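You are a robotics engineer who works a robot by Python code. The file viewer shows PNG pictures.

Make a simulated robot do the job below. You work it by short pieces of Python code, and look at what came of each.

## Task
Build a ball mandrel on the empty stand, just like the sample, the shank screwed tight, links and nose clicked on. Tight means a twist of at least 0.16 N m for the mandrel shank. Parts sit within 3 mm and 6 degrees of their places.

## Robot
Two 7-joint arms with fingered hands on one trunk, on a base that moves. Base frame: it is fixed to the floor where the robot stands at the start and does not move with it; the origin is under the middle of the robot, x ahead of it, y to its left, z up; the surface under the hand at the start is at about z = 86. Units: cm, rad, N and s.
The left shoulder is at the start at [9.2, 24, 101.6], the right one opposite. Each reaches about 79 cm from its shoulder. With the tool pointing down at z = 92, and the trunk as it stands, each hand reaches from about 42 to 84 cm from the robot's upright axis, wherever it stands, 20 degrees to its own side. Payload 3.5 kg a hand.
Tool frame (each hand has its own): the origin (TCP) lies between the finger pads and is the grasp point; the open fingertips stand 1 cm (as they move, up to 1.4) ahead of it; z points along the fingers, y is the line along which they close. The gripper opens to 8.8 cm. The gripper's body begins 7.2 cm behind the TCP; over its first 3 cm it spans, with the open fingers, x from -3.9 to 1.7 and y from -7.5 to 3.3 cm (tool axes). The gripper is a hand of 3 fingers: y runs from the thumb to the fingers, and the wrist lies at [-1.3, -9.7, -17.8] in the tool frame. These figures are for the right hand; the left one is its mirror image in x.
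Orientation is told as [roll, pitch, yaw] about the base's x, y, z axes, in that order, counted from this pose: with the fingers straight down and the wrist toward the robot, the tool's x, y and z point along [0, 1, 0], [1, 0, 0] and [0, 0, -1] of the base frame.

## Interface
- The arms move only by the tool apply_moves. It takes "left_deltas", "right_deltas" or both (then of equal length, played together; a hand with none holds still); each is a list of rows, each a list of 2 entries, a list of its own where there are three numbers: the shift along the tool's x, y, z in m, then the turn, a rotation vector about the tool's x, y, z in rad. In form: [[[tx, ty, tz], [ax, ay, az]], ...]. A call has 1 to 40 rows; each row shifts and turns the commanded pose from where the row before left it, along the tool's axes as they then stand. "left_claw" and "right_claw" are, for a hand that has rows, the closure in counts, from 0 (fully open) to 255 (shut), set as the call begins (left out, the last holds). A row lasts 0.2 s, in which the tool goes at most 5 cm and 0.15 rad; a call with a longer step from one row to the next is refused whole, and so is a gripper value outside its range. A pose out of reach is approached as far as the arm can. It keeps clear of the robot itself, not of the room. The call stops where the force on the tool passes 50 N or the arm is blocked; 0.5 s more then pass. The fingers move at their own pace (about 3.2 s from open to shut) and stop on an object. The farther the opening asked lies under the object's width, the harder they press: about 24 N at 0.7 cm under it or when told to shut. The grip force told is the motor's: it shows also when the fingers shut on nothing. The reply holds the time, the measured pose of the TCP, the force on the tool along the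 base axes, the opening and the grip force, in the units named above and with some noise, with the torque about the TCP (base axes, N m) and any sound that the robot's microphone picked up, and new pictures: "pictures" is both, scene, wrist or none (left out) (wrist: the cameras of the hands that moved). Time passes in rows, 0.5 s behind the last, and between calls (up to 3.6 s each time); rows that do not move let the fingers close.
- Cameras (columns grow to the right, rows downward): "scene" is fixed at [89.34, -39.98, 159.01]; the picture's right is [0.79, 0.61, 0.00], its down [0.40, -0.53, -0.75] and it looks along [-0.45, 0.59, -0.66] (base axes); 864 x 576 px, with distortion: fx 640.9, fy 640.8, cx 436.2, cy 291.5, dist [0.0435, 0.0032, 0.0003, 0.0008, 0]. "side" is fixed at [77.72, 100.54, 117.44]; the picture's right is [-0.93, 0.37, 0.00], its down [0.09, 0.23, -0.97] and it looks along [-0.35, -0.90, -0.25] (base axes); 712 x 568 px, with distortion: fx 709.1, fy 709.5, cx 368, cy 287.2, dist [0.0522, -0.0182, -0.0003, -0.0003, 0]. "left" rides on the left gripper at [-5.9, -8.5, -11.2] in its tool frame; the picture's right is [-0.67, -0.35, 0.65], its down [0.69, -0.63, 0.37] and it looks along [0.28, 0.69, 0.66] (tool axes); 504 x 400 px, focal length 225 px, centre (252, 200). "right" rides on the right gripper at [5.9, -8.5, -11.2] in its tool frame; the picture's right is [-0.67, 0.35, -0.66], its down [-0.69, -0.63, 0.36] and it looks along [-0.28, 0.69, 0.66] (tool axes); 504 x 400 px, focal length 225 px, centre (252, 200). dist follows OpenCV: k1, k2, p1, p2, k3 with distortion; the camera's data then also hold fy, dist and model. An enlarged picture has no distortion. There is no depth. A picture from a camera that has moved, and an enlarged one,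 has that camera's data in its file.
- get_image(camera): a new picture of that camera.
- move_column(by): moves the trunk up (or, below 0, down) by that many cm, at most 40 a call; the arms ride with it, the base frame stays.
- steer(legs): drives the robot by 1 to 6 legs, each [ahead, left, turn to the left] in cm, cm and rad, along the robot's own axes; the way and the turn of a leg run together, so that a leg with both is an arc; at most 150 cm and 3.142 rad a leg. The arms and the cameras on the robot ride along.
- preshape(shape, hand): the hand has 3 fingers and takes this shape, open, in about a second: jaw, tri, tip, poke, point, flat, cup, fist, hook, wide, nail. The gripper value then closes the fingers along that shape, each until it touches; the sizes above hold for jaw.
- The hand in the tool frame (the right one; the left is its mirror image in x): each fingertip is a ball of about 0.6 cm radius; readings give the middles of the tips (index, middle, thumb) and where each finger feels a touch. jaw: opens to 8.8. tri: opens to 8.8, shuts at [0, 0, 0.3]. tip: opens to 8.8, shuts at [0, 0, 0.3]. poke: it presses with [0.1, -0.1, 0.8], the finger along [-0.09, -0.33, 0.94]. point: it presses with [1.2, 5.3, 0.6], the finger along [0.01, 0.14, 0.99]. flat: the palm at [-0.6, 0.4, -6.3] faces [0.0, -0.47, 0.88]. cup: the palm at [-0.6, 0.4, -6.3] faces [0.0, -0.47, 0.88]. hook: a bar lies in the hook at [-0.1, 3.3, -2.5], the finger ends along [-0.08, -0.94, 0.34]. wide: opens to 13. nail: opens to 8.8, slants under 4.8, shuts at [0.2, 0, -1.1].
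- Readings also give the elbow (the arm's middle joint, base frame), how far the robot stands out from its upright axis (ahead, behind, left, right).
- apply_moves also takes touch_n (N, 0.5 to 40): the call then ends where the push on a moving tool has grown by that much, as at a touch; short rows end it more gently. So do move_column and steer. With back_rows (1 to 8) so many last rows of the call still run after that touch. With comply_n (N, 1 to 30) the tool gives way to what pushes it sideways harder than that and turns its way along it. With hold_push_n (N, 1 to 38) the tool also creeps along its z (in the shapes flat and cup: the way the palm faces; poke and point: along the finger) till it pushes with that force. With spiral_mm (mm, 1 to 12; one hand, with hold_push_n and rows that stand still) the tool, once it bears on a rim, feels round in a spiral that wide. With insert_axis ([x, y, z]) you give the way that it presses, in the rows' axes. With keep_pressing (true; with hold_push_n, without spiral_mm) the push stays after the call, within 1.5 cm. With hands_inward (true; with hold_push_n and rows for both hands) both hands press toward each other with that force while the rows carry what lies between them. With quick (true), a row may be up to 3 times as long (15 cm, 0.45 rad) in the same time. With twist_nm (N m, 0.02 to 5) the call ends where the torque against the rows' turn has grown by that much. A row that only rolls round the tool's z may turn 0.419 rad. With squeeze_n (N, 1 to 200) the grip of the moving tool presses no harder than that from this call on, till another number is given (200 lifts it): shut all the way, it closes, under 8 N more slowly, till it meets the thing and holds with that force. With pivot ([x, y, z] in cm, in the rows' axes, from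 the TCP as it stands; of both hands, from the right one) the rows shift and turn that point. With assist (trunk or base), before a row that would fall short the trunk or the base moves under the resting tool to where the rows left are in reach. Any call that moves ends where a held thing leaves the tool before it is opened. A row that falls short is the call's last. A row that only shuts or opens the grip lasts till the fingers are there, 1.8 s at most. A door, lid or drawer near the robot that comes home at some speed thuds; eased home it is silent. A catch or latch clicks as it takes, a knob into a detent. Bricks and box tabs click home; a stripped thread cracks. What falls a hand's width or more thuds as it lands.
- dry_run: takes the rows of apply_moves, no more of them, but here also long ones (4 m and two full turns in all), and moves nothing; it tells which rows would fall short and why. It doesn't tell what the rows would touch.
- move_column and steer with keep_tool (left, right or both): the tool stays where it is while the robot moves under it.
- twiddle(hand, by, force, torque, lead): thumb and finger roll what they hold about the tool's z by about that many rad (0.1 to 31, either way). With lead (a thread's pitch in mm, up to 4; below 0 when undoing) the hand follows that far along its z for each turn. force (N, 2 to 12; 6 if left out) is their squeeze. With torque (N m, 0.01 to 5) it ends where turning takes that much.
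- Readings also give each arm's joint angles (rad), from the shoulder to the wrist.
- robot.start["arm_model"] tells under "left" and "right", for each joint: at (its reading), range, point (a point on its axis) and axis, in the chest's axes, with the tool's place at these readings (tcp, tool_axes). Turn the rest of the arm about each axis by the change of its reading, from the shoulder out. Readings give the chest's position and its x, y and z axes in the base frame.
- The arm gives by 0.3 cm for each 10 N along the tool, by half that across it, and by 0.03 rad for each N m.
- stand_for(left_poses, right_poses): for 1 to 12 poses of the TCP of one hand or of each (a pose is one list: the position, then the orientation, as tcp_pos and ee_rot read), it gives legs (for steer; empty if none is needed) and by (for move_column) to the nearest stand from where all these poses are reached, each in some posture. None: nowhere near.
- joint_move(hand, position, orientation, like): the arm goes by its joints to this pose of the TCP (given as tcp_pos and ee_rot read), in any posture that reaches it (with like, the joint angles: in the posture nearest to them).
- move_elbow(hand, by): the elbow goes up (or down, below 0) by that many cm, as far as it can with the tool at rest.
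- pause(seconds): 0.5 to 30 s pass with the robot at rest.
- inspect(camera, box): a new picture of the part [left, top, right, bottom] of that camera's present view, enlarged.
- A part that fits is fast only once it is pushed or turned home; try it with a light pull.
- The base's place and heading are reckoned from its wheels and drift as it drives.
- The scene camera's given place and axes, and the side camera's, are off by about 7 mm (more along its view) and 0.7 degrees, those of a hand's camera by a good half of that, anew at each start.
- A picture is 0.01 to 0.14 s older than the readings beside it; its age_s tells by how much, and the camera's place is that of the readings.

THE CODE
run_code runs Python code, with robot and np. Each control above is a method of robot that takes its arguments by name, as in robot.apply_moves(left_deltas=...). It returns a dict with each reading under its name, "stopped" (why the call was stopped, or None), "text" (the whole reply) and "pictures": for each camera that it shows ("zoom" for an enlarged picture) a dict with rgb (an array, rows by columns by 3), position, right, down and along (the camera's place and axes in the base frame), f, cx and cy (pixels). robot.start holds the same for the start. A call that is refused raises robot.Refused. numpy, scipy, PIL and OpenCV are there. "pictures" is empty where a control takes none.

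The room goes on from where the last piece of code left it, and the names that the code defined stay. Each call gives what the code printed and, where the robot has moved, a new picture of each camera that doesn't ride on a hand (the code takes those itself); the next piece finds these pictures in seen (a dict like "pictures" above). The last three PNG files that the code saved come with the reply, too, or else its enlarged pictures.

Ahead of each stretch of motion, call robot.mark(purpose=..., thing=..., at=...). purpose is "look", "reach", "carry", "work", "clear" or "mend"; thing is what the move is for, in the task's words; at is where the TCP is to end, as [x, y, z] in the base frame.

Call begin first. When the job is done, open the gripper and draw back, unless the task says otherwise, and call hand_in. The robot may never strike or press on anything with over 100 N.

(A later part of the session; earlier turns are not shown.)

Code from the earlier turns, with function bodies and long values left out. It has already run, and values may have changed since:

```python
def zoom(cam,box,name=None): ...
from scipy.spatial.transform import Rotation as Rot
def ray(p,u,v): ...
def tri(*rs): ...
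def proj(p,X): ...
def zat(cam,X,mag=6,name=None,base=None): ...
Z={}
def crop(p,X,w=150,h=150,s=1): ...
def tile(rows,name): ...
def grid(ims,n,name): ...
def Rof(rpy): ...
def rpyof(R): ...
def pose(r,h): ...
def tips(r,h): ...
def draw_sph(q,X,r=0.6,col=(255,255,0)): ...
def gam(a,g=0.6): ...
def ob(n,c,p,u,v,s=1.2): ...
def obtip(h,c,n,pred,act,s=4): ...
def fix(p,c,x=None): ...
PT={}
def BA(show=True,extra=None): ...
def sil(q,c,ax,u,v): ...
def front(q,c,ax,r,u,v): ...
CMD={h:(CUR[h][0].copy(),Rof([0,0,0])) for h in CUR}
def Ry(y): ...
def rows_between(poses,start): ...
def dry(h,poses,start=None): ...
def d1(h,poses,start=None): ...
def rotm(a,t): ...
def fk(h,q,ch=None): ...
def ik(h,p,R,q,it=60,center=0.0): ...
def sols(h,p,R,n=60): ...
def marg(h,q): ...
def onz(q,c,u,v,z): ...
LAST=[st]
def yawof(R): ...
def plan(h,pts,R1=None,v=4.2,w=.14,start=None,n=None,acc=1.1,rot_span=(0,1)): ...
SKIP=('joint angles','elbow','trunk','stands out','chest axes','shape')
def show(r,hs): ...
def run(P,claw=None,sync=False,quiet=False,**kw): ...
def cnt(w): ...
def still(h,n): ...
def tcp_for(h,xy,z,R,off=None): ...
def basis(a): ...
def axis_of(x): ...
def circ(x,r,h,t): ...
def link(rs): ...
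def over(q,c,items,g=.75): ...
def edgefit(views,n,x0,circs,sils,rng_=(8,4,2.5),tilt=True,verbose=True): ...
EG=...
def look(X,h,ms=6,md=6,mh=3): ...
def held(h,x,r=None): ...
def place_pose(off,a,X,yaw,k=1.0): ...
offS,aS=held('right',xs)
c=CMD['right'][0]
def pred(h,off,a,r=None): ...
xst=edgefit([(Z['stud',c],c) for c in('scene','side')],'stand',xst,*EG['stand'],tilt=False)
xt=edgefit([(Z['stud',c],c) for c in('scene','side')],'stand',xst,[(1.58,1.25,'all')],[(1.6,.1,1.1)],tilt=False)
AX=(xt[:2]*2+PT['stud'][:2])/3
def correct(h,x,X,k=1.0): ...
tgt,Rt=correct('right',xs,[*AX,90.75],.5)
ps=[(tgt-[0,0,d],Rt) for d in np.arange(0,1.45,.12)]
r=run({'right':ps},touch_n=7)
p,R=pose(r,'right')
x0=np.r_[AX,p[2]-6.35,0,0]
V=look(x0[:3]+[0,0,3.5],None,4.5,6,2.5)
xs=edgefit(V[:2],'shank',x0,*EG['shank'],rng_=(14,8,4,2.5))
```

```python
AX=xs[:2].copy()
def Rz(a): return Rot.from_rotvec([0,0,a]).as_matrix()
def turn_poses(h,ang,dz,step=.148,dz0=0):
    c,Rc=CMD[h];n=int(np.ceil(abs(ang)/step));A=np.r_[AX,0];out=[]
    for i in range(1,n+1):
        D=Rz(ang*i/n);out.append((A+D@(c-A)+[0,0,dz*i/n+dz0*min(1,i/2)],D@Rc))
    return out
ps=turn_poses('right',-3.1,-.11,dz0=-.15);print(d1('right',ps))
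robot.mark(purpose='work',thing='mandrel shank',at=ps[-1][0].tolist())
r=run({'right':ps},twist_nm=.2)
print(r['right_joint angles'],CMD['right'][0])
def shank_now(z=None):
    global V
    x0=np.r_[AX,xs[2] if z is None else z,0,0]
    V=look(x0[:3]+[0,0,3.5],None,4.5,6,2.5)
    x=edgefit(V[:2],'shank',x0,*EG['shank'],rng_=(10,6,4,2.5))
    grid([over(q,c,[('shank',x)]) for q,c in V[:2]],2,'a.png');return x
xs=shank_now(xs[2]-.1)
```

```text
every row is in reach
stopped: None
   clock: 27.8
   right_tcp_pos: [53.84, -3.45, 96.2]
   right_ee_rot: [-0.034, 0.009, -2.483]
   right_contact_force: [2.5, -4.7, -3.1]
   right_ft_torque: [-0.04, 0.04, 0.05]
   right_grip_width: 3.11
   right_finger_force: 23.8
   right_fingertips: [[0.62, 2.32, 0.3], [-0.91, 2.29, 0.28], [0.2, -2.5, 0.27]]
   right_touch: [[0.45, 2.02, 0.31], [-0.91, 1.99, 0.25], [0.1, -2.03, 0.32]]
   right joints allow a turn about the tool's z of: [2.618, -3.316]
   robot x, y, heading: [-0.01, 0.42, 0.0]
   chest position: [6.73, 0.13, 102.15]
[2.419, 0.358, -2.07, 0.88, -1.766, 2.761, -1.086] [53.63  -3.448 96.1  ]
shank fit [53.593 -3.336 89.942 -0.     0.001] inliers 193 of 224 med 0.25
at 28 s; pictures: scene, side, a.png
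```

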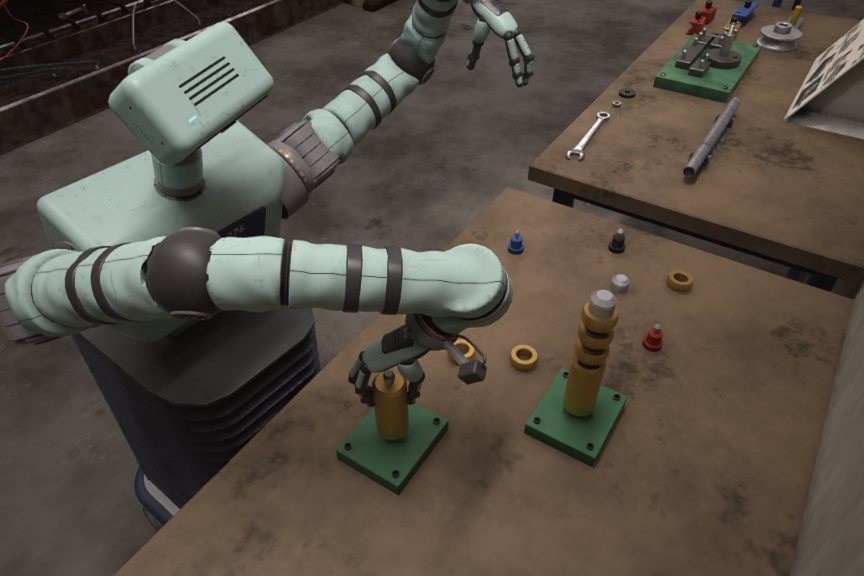

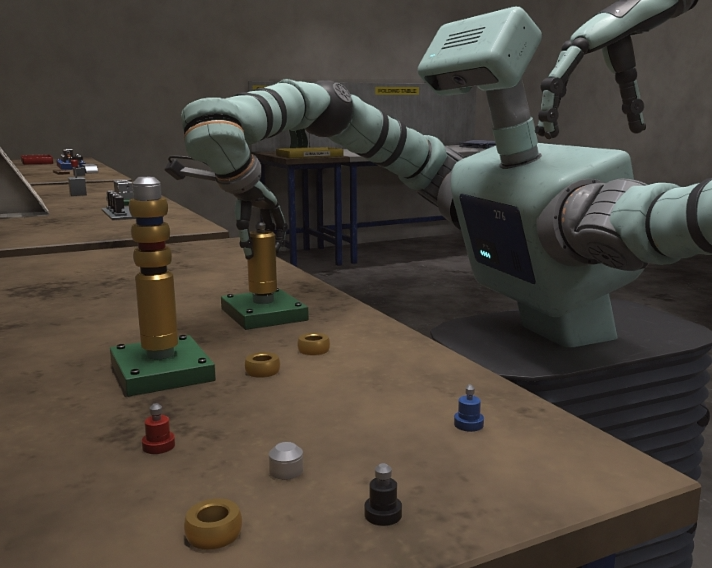

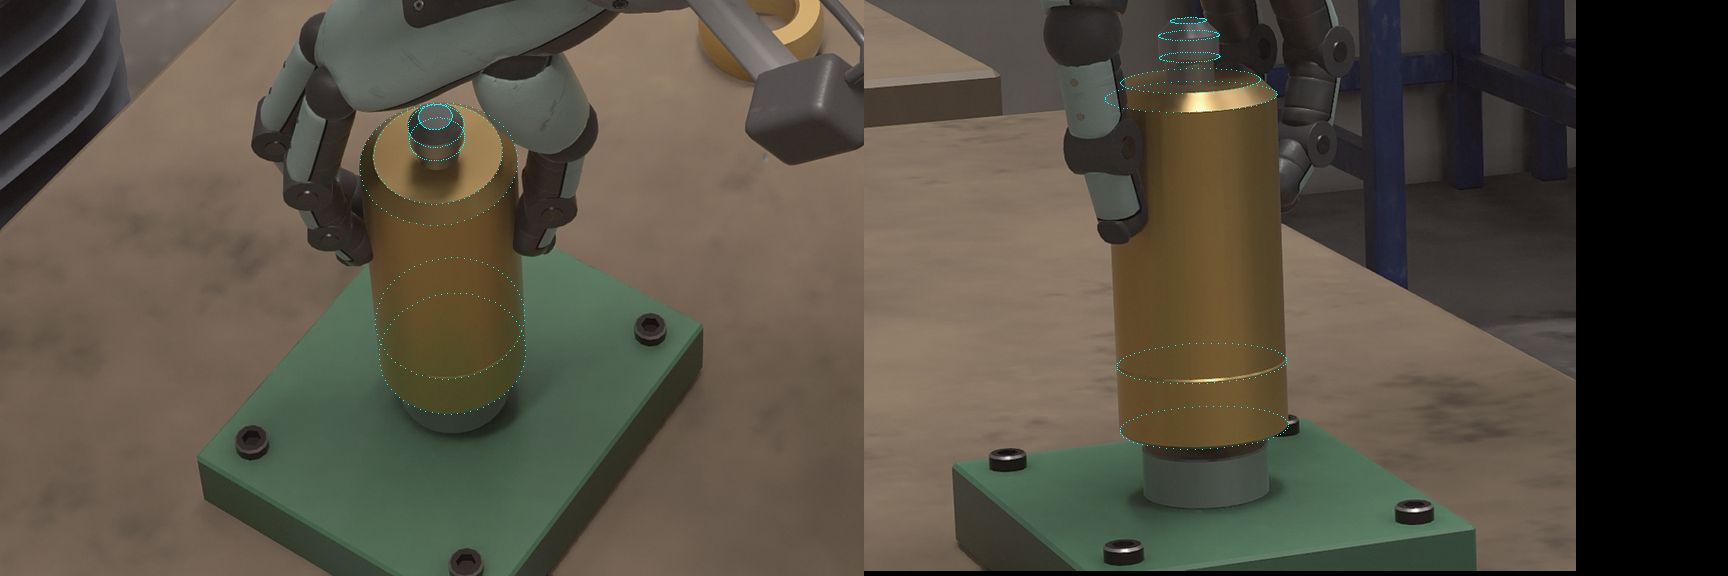

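```python
AXR=np.array([53.66,-3.36])
def spose(y,z): return tcp_for('right',AXR,z,Ry(y),np.array([-.1,0,0])),Ry(y)
def ramp(y0,y1,vmax,v0=.12):
    n=1
    while True:
        i=np.arange(n);w=np.minimum(np.minimum(i+1,n-i)*v0,vmax)
        if w.sum()>=abs(y1-y0):break
        n+=1
    return y0+(y1-y0)*np.cumsum(w)/w.sum()
CMD['right']=(CMD['right'][0]+[.08,0,0],CMD['right'][1])
YA,YB=.68,-2.46
def swing_back(z,ya=YA):
    y0=yawof(CMD['right'][1])
    ps=still('right',1)+[spose(y,z) for y in ramp(y0,ya,.33)]
    return run({'right':ps},{'right':cnt(5.9)})
def stroke(z,yb=YB,v=.25,tw=.2):
    y0=yawof(CMD['right'][1])
    ps=still('right',2)+[spose(y,z+(y-y0)/(2*np.pi)*.175) for y in ramp(y0,yb,v,min(v,.1))]
    return run({'right':ps},{'right':255},twist_nm=tw)
robot.mark(purpose='work',thing='mandrel shank',at=[*AXR,96.1])
r=swing_back(96.2)
xs=shank_now()
if not r['stopped'] and np.linalg.norm(xs[:2]-AX)<.1:
    r=stroke(96.2);xs=shank_now(xs[2]-.08)
```

```text
stopped: None
   clock: 32.6
   right_tcp_pos: [53.54, -3.23, 96.02]
   right_ee_rot: [-0.005, -0.007, 0.681]
   right_contact_force: [-0.5, 0.6, -0.2]
   right_ft_torque: [0.0, 0.0, 0.01]
   right_grip_width: 5.96
   right_finger_force: 0.1
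   right_fingertips: [[0.5, 3.52, 0.4], [-1.0, 3.62, 0.41], [0.05, -3.69, 0.32]]
   right joints allow a turn about the tool's z of: [5.934, -0.175]
   robot x, y, heading: [0.0, 0.42, 0.0]
   chest position: [6.62, 0.0, 102.1]
shank fit [53.594 -3.339 89.947  0.     0.001] inliers 193 of 224 med 0.24
stopped: None
   clock: 37.6
   right_tcp_pos: [53.73, -3.51, 95.91]
   right_ee_rot: [0.012, 0.006, -2.457]
   right_contact_force: [4.7, -4.0, 2.7]
   right_ft_torque: [-0.01, 0.06, 0.04]
   right_grip_width: 3.11
   right_finger_force: 24.4
   right_fingertips: [[0.68, 2.26, 0.27], [-0.88, 2.3, 0.29], [0.26, -2.47, 0.37]]
   right_touch: [[0.51, 2.03, 0.32], [-0.93, 1.98, 0.4], [0.21, -2.11, 0.32]]
   right joints allow a turn about the tool's z of: [2.793, -3.316]
   robot x, y, heading: [0.0, 0.42, 0.0]
   chest position: [6.67, 0.0, 102.11]
shank fit [53.593 -3.335 89.855  0.     0.001] inliers 191 of 224 med 0.24
at 38 s; pictures: scene, side, a.png
```

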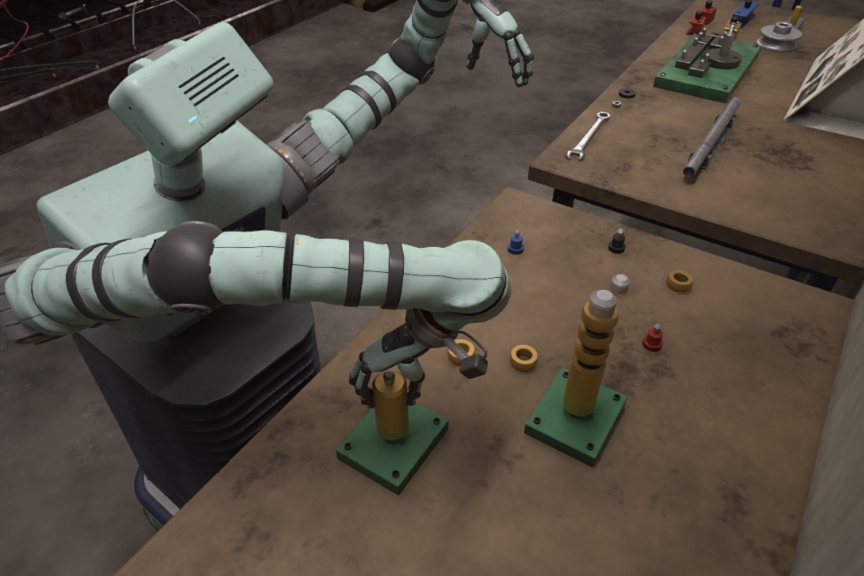

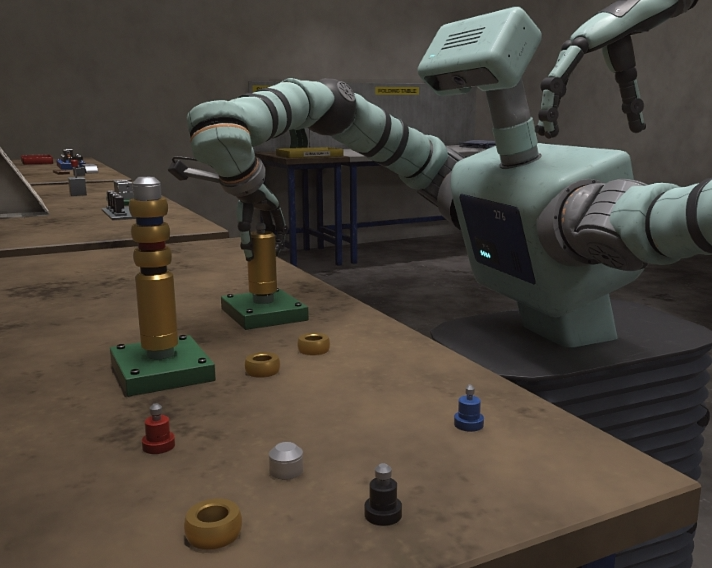

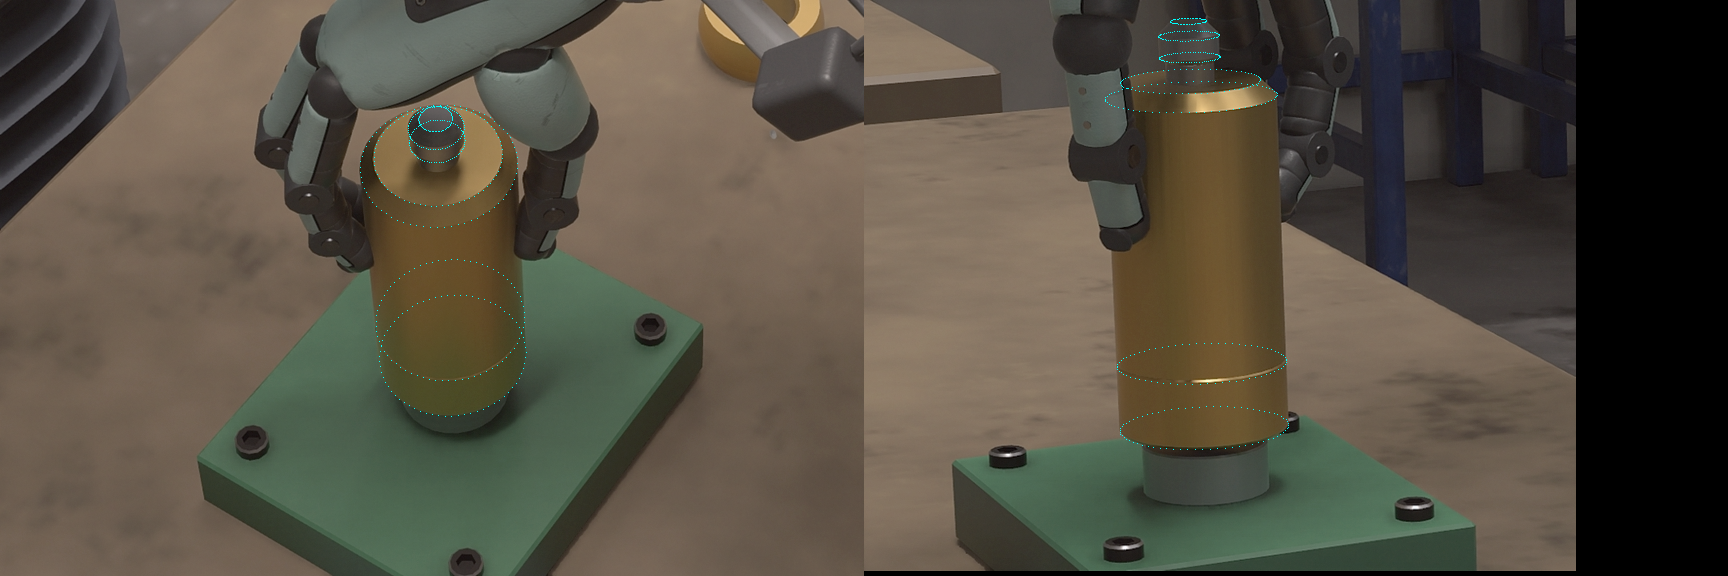

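```python
xsam=edgefit([(Z['samp_lo',c],c) for c in('scene','side')],'shank',np.r_[PT['samp'][:2],89.43],*EG['shank'])
def spose(y,z): return tcp_for('right',AXR,z,Ry(y),np.array([-.16,0,0])),Ry(y)
SKIP=SKIP+('fingertips','touch','joints allow','robot x','chest')
for i in range(4):
    if xs[2]-.088<89.47: break
    r=swing_back(96.15)
    if r['stopped']: break
    r=stroke(96.15);xs=shank_now(xs[2]-.08)
    if r['stopped']: break
```

```text
shank fit [70.861 15.481 89.487 -0.     0.   ] inliers 198 of 224 med 0.23
stopped: None
   clock: 42.5
   right_tcp_pos: [53.47, -3.14, 95.99]
   right_ee_rot: [-0.005, -0.004, 0.685]
   right_contact_force: [0.8, 0.5, -0.4]
   right_ft_torque: [-0.02, -0.02, -0.01]
   right_grip_width: 5.98
   right_finger_force: 0.0
stopped: None
   clock: 47.4
   right_tcp_pos: [54.0, -3.51, 95.86]
   right_ee_rot: [0.007, 0.004, -2.455]
   right_contact_force: [4.0, -4.9, 0.5]
   right_ft_torque: [-0.03, 0.02, 0.07]
   right_grip_width: 3.2
   right_finger_force: 23.3
shank fit [53.591 -3.337 89.769 -0.     0.001] inliers 190 of 224 med 0.25
stopped: None
   clock: 51.8
   right_tcp_pos: [53.57, -3.07, 95.97]
   right_ee_rot: [-0.01, -0.006, 0.685]
   right_contact_force: [0.0, -0.5, -0.9]
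   right_ft_torque: [0.02, 0.04, 0.0]
   right_grip_width: 5.76
   right_finger_force: 0.0
stopped: None
   clock: 56.7
   right_tcp_pos: [54.03, -3.61, 95.93]
   right_ee_rot: [0.012, 0.002, -2.465]
   right_contact_force: [3.6, -5.8, 0.2]
   right_ft_torque: [-0.05, 0.05, 0.02]
   right_grip_width: 3.16
   right_finger_force: 23.9
shank fit [53.59  -3.341 89.682  0.     0.001] inliers 191 of 224 med 0.24
stopped: None
   clock: 60.9
   right_tcp_pos: [53.44, -3.06, 95.84]
   right_ee_rot: [-0.012, -0.009, 0.683]
   right_contact_force: [0.3, 0.6, 0.4]
   right_ft_torque: [-0.01, 0.0, 0.0]
   right_grip_width: 6.12
   right_finger_force: 0.0
stopped: None
   clock: 66.0
   right_tcp_pos: [54.0, -3.48, 95.82]
   right_ee_rot: [0.01, -0.001, -2.463]
   right_contact_force: [0.8, -6.1, -0.1]
   right_ft_torque: [0.02, -0.01, 0.03]
   right_grip_width: 3.17
   right_finger_force: 23.5
shank fit [53.594 -3.34  89.594 -0.     0.   ] inliers 181 of 224 med 0.25
stopped: None
   clock: 70.3
   right_tcp_pos: [53.59, -3.04, 95.71]
   right_ee_rot: [-0.006, -0.008, 0.685]
   right_contact_force: [0.8, -0.2, -0.3]
   right_ft_torque: [0.0, -0.01, 0.04]
   right_grip_width: 5.95
   right_finger_force: 0.1
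stopped: stopped in row 17 (right hand): the torque grew by the amount asked; the commanded pose is now the measured one
   clock: 75.6
   right_tcp_pos: [53.97, -3.61, 95.65]
   right_ee_rot: [0.023, -0.002, -2.423]
   right_contact_force: [3.0, -3.2, 0.6]
   right_ft_torque: [-0.01, -0.05, 0.14]
   right_grip_width: 3.19
   right_finger_force: 24.0
   stopped in row 17 (right hand): the torque grew by the amount asked; the commanded pose is now the measured one
shank fit [53.597 -3.334 89.508 -0.     0.   ] inliers 183 of 224 med 0.25
at 76 s; pictures: scene, side, a.png
```

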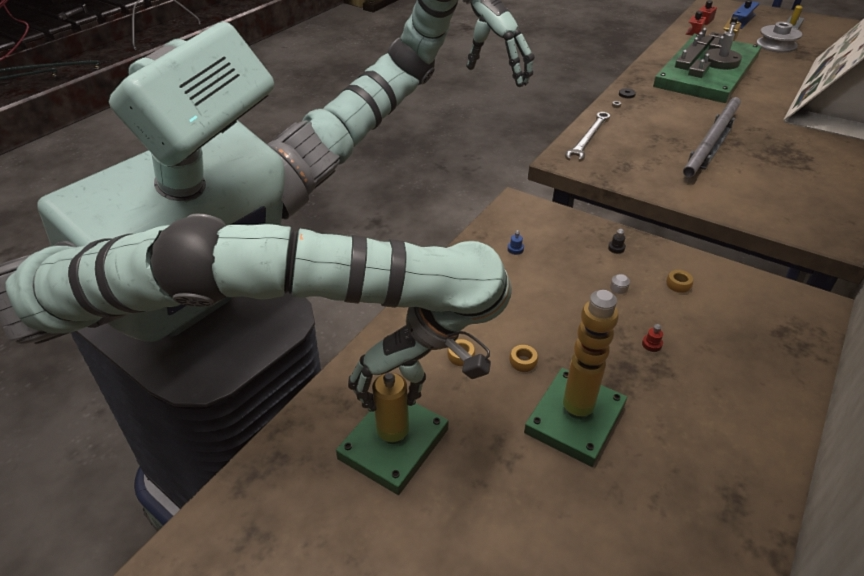

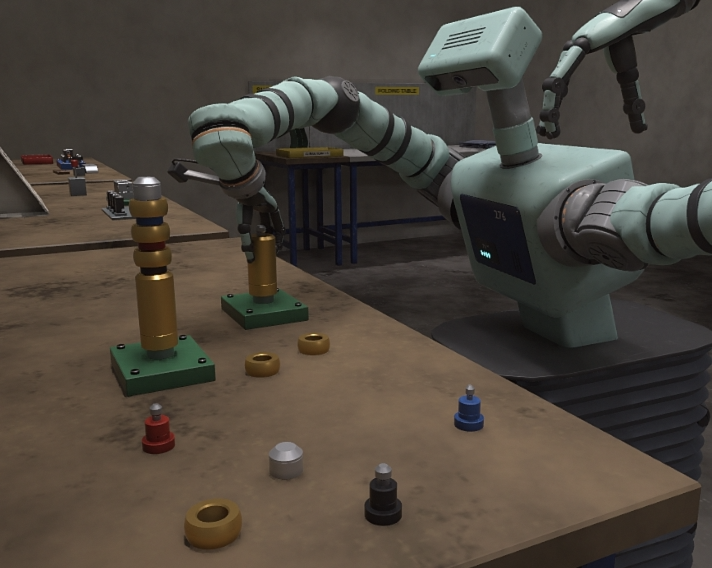

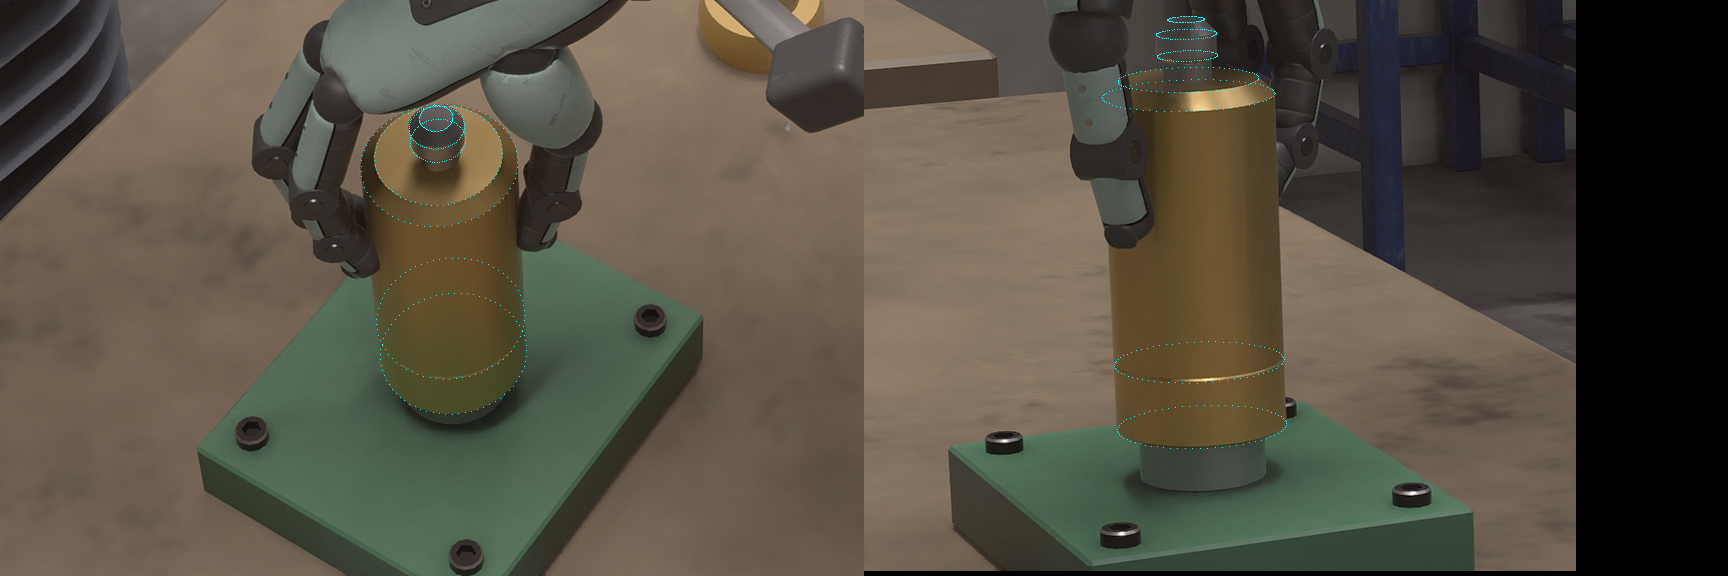

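```python
c,Rc=CMD['right']
ps=[(c,Rc@Rz(.025*i)) for i in range(1,11)];print(d1('right',ps))
robot.mark(purpose='work',thing='mandrel shank',at=c.tolist())
r=run({'right':ps},twist_nm=.12)
print(r['text'])
xs=shank_now()
```

```text
every row is in reach
stopped: stopped in row 3 (right hand): the torque grew by the amount asked; the commanded pose is now the measured one
   clock: 76.6
   right_tcp_pos: [54.0, -3.65, 95.66]
   right_ee_rot: [0.026, 0.003, -2.456]
   right_contact_force: [0.7, -3.2, 0.3]
   right_ft_torque: [-0.06, -0.01, 0.22]
   right_grip_width: 3.21
   right_finger_force: 24.3
   stopped in row 3 (right hand): the torque grew by the amount asked; the commanded pose is now the measured one
clock: 76.6
left_tcp_pos: [34.04, 46.45, 115.72]
left_ee_rot: [-0.002, 0.001, 0.0]
left_contact_force: [0.2, 0.5, 0.5]
left_ft_torque: [0.02, 0.02, -0.02]
left_grip_width: 8.76
left_finger_force: 0.1
left_shape: jaw
left_fingertips: [[-0.49, 4.86, 0.26], [0.9, 5.0, 0.31], [0.07, -5.06, 0.12]]
left_joint angles: [-0.55, 1.71, 1.904, 1.73, 2.8, -2.51, 1.312]
left_elbow: [9.58, 53.13, 109.62]
right_tcp_pos: [54.0, -3.65, 95.66]
right_ee_rot: [0.026, 0.003, -2.456]
right_contact_force: [0.7, -3.2, 0.3]
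right_ft_torque: [-0.06, -0.01, 0.22]
right_grip_width: 3.21
right_finger_force: 24.3
right_shape: jaw
right_fingertips: [[0.49, 2.31, 0.22], [-0.94, 2.54, 0.28], [-0.13, -2.54, 0.19]]
right_touch: [[0.37, 1.99, 0.33], [-0.97, 2.14, 0.21], [-0.2, -2.08, 0.23]]
right_joint angles: [2.457, 0.314, -2.182, 0.887, -1.655, 2.669, -1.056]
right_elbow: [38.13, -14.42, 117.49]
right joints allow a turn about the tool's z of: [2.793, -3.316]
trunk travel left (down, up): [-11.0, 34.4]
robot x, y, heading: [0.0, 0.42, 0.0]
stands out: [67.3, 24.0, 59.6, 30.1]
chest position: [6.68, 0.04, 102.03]
chest axes: [[0.9508, -0.0004, -0.3097], [0.0, 1.0, -0.0015], [0.3097, 0.0014, 0.9508]]
stopped in row 3 (right hand): the torque grew by the amount asked; the commanded pose is now the measured one
shank fit [53.595 -3.335 89.507 -0.     0.   ] inliers 183 of 224 med 0.24
at 77 s; pictures: scene, side, a.png
```

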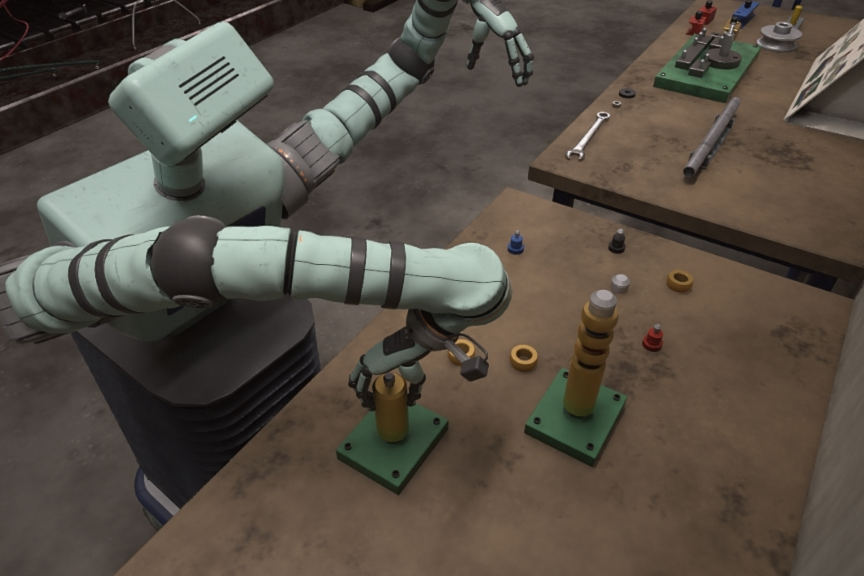

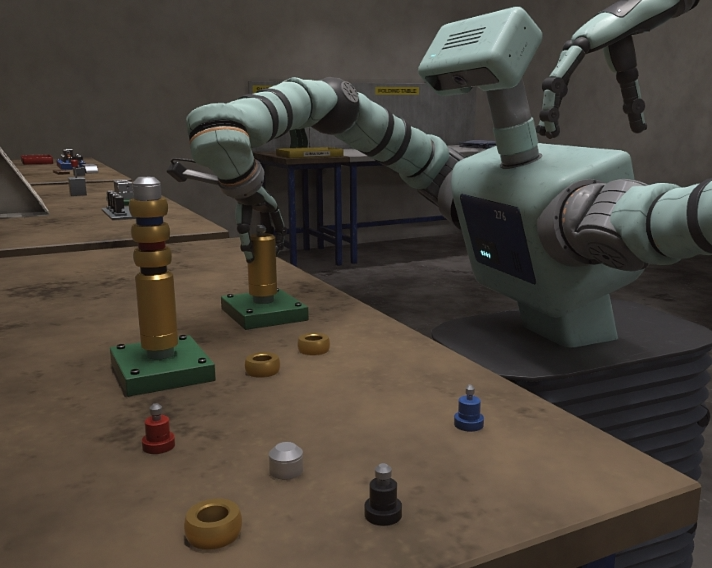

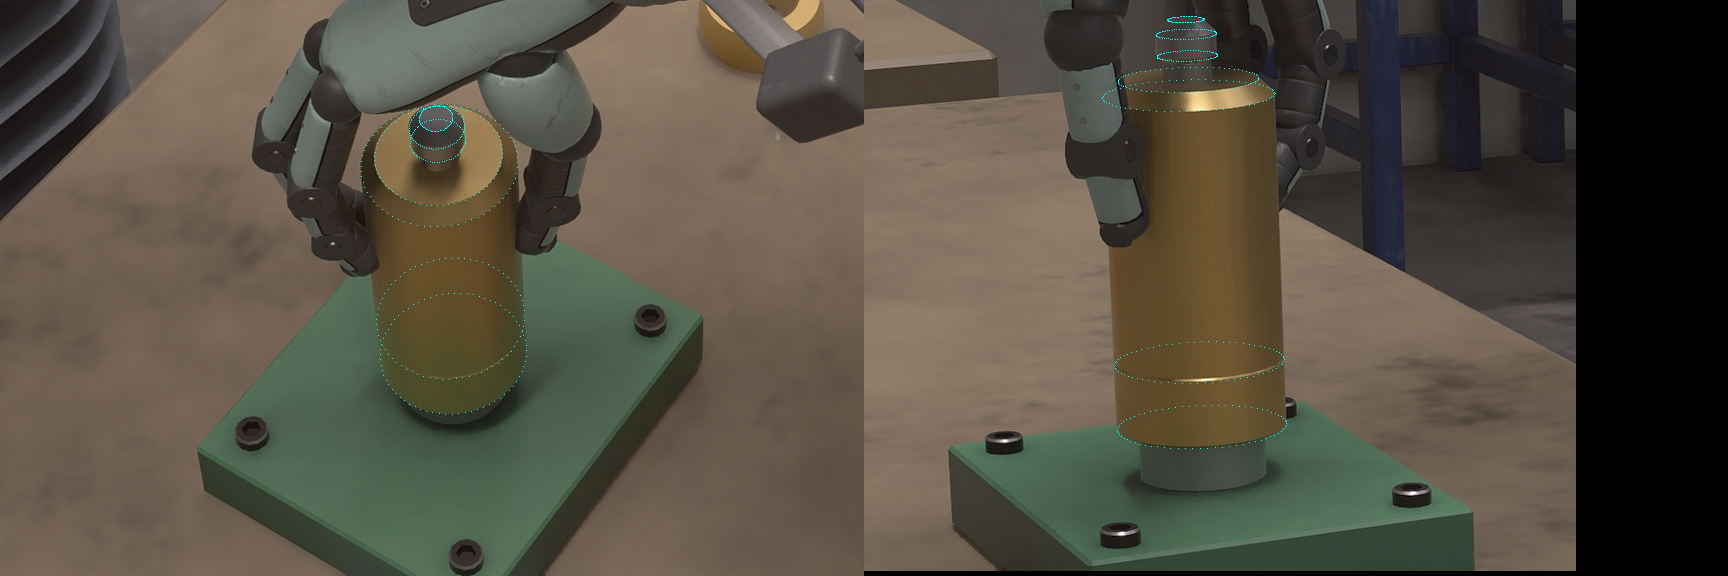

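```python
XSH=xs.copy();AX=xs[:2].copy()
c,Rc=CMD['right']
park=np.array([39,-29,106.])
ps=still('right',1)+plan('right',[[53.8,-3.5,102],[53.8,-3.5,106.5],park],Ry(-.35),v=4,w=.148,acc=1.1,rot_span=(.03,1))
print(len(ps),d1('right',ps));print(np.array([np.r_[p,yawof(R)] for p,R in ps]))
robot.mark(purpose='clear',thing='mandrel shank',at=park.tolist())
r=run({'right':ps},{'right':cnt(6.5)})
q0=np.array(r['left_joint angles'])
for seed in([0.655,1.351,0.12,1.389,1.742,-1.56,0.432],[0.744,1.662,-0.361,1.396,1.964,-1.152,0.324]):
    q1,e=ik('left',[57.95,54.2,98],Ry(0),seed);print(q1,e)
    for a in np.linspace(0,1,7):
        x,Rr,P,_=fk('left',q0+a*(q1-q0));print('   ',x,rpyof(Rr),P[3])
for y in(-.6,-.3,0,.3):
    for z in(100,112):
        q,e=ik('left',[*AX,z],Ry(y),[2.067,0.775,-1.005,1.65,1.995,-1.699,1.206]);print(y,z,q,round(e,4),fk('left',q)[2][3])
```

```text
20 every row is in reach
[[ 54.     -3.65   95.66   -2.456]
 [ 53.987  -3.64   96.066  -2.456]
 [ 53.954  -3.616  97.149  -2.437]
 [ 53.903  -3.577  98.908  -2.338]
 [ 53.842  -3.531 101.344  -2.2  ]
 [ 53.802  -3.501 103.806  -2.061]
 [ 52.955  -4.956 105.168  -1.922]
 [ 51.734  -7.059 105.547  -1.783]
 [ 50.503  -9.18  105.761  -1.644]
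 [ 49.269 -11.306 105.898  -1.505]
 [ 48.034 -13.434 105.987  -1.366]
 [ 46.798 -15.563 106.044  -1.227]
 [ 45.563 -17.693 106.077  -1.088]
 [ 44.327 -19.822 106.09   -0.949]
 [ 43.091 -21.952 106.088  -0.81 ]
 [ 41.855 -24.081 106.073  -0.671]
 [ 40.631 -26.189 106.048  -0.533]
 [ 39.748 -27.712 106.024  -0.434]
 [ 39.204 -28.649 106.007  -0.373]
 [ 39.    -29.    106.     -0.35 ]]
stopped: None
   clock: 82.0
   right_tcp_pos: [38.83, -28.98, 105.91]
   right_ee_rot: [0.004, 0.0, -0.353]
   right_contact_force: [-0.3, 0.5, 0.3]
   right_ft_torque: [0.01, 0.01, 0.0]
   right_grip_width: 6.52
   right_finger_force: 0.1
[ 0.946  1.471 -0.     1.285  1.912 -1.779  0.516] 8.970772513342882e-06
    [ 33.753  46.217 115.861] [-0.    -0.    -0.001] [  9.713  53.124 109.385]
    [ 36.439  49.361 113.46 ] [-0.081 -0.01   0.047] [ 10.453  53.612 107.214]
    [ 39.795  52.051 110.396] [-0.142 -0.013  0.078] [ 11.949  53.914 105.062]
    [ 43.805  53.945 106.899] [-0.173 -0.011  0.09 ] [ 14.175  53.927 103.181]
    [ 48.334  54.855 103.349] [-0.164 -0.006  0.08 ] [ 17.016  53.569 101.817]
    [ 53.143  54.836 100.215] [-0.108 -0.002  0.049] [ 20.271  52.793 101.182]
    [57.95 54.2  98.  ] [0. 0. 0.] [ 23.678  51.597 101.423]
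[ 1.043  1.663 -0.363  1.292  2.059 -1.511  0.421] 6.416032336176158e-05
    [ 33.753  46.217 115.861] [-0.    -0.    -0.001] [  9.713  53.124 109.385]
    [ 37.516  47.517 112.974] [-0.101  0.026 -0.002] [ 11.199  53.441 107.853]
    [ 41.72   48.68  109.889] [-0.17   0.037 -0.002] [ 13.038  53.572 106.595]
    [ 46.131  49.753 106.655] [-0.198  0.038 -0.   ] [ 15.124  53.489 105.717]
    [ 50.478  50.868 103.413] [-0.181  0.031  0.004] [ 17.325  53.191 105.298]
    [ 54.495  52.254 100.414] [-0.115  0.018  0.005] [ 19.493  52.699 105.385]
    [57.951 54.2   98.002] [ 0. -0.  0.] [ 21.471  52.052 105.982]
-0.6 100 [ 2.005  0.779 -1.075  1.757  1.857 -1.651  1.364] 0.0 [ 40.974  30.439 110.412]
-0.6 112 [ 2.245  0.749 -1.028  1.477  2.134 -1.824  1.277] 0.0 [ 39.022  27.872 117.015]
-0.3 100 [ 2.131  0.758 -1.215  1.762  1.87  -1.75   1.754] 0.0001 [ 40.395  28.82  113.456]
-0.3 112 [ 2.353  0.735 -1.165  1.482  2.14  -1.901  1.624] 0.0 [ 37.832  26.668 119.473]
0 100 [ 2.259  0.703 -1.356  1.718  1.964 -1.867  2.114] 0.0 [ 39.583  26.306 116.361]
0 112 [ 2.47   0.688 -1.315  1.436  2.217 -2.005  1.952] 0.0001 [ 36.415  24.53  121.879]
0.3 100 [ 2.381  0.624 -1.497  1.627  2.122 -1.973  2.427] 0.0 [ 38.443  23.191 118.893]
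0.3 112 [ 2.581  0.609 -1.475  1.34   2.361 -2.118  2.249] 0.0 [ 34.798  21.604 123.89 ]
at 82 s; pictures: scene, side
```

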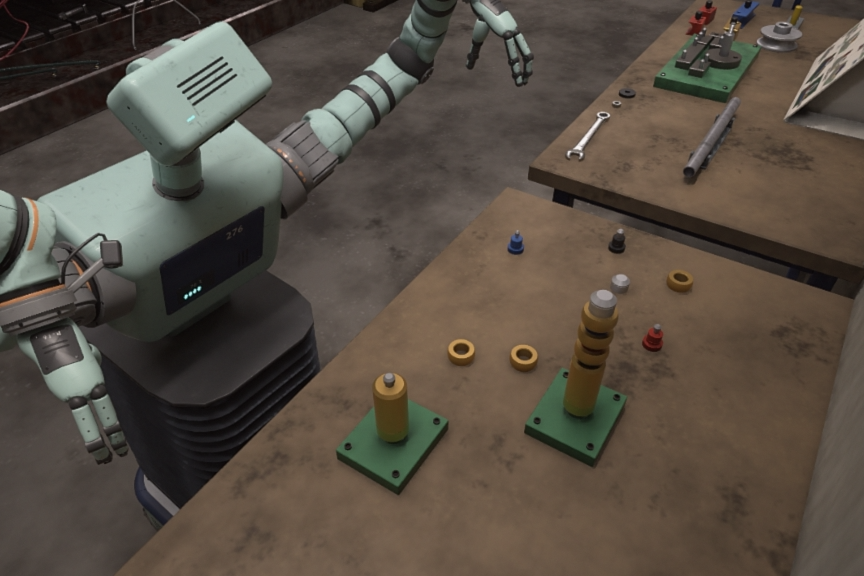

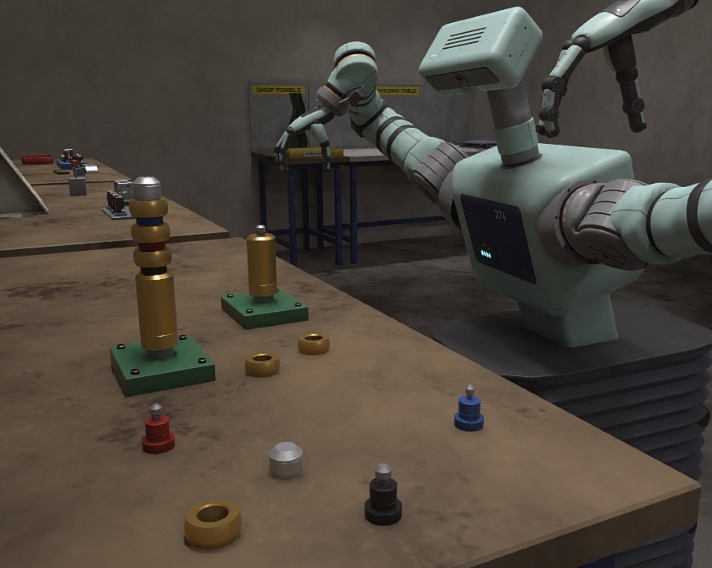

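```python
TZ=85.96
for n,rs in(('black',.65),('red',.55),('blue',.45)):
    EG[n]=([(1.5,0,'front'),(1.5,.87,'front'),(1.1,2.72,'front'),(rs,3.5,'front'),(rs,4.03,'front')],[(1.5,.1,.8),(1.1,1.4,2.6),(rs,3.55,4.0)])
EG['ball']=([(1.94,1.8,'all'),(1.25,1.8,'all')],[(2.14,.75,1.05)])
EG['nose']=([(1.5,0,'front'),(1.5,1.8,'front'),(.9,2.42,'all')],[(1.5,.1,1.7)])
KIND=lambda n:'ball' if n.startswith('ball') else n
LOC={};ims=[]
for n in('black','red','blue','nose','ball1','ball2','ball3'):
    x0=np.r_[PT[n][:2],TZ];V=look(x0+[0,0,1.5],None)
    LOC[n]=edgefit(V,n,x0,*EG[KIND(n)],tilt=False);print('   BA',PT[n])
    ims+=[over(crop(q,x0+[0,0,1.8],180,220),c,[(KIND(n),LOC[n])]) for q,c in V[1:]]
grid(ims,4,'b.png')
g=np.r_[LOC['black'][:2],TZ+1.85]
robot.mark(purpose='reach',thing='black link',at=g.tolist())
r=robot.joint_move(hand='left',position=[g[0]-.8,g[1]-.3,96.5],orientation=[0,0,0],like=[1.043,1.663,-0.363,1.292,2.059,-1.511,0.421]);LAST.append(r)
print(r['text']);CMD['left']=(np.array([g[0]-.8,g[1]-.3,96.5]),Ry(0))
b=robot.get_image(camera='left')['pictures']['left']
QL={n:zat('left',PT[n]-[0,0,1],4,base=b) for n in('black','nose','ball3','red')}
grid([b]+[over(QL[n],'left',[(KIND(n),LOC[n])]) for n in QL],3,'a.png')
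print({n:proj(fix(QL[n],'left'),PT[n]) for n in QL})
```

```text
black fit [57.953 54.172 85.989  0.    -0.   ] inliers 275 of 312 med 0.44
   BA [57.955 54.188 90.332]
red fit [73.259 35.453 86.009 -0.    -0.   ] inliers 277 of 312 med 0.49
   BA [73.231 35.423 90.329]
blue fit [43.52  42.496 86.     0.    -0.   ] inliers 283 of 312 med 0.48
   BA [43.517 42.494 90.338]
nose fit [63.243 44.519 85.955 -0.    -0.   ] inliers 209 of 240 med 0.44
   BA [63.264 44.532 88.39 ]
ball1 fit [51.34  15.021 85.973  0.     0.   ] inliers 198 of 208 med 0.49
   BA [51.346 15.016 87.779]
ball2 fit [59.462 19.971 85.98   0.     0.   ] inliers 196 of 208 med 0.48
   BA [59.454 19.967 87.788]
ball3 fit [70.871 51.556 85.963  0.     0.   ] inliers 179 of 208 med 0.44
   BA [70.88  51.584 87.775]
clock: 85.7
left_tcp_pos: [57.15, 53.82, 96.47]
left_ee_rot: [0.002, -0.003, -0.001]
left_contact_force: [-1.1, 0.1, -0.1]
left_ft_torque: [0.03, -0.04, 0.02]
left_grip_width: 8.76
left_finger_force: 0.0
left_shape: jaw
left_fingertips: [[-0.49, 4.86, 0.26], [0.9, 5.0, 0.31], [0.07, -5.06, 0.12]]
left_joint angles: [0.89, 1.735, -0.318, 1.377, 2.087, -1.391, 0.405]
left_elbow: [19.39, 52.45, 106.97]
right_tcp_pos: [38.82, -28.98, 105.88]
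right_ee_rot: [0.002, 0.002, -0.354]
right_contact_force: [0.8, -0.3, 0.7]
right_ft_torque: [-0.03, 0.01, 0.02]
right_grip_width: 6.52
right_finger_force: 0.1
right_shape: jaw
right_fingertips: [[0.46, 3.83, 0.42], [-1.03, 3.92, 0.31], [0.04, -4.0, 0.19]]
right_joint angles: [2.684, 1.883, -1.55, 2.416, -2.169, 2.169, -2.529]
right_elbow: [16.27, -51.2, 114.49]
trunk travel left (down, up): [-11.0, 34.4]
robot x, y, heading: [0.0, 0.42, 0.0]
stands out: [63.5, 24.0, 60.7, 57.7]
chest position: [6.72, 0.01, 102.04]
chest axes: [[0.9509, -0.0002, -0.3094], [0.0, 1.0, -0.0006], [0.3094, 0.0005, 0.9509]]
{'black': array([221.734, 199.319]), 'nose': array([226.454, 196.286]), 'ball3': array([231.01, 194.85]), 'red': array([229.424, 173.251])}
at 86 s; pictures: scene, side, b.png, a.png
```

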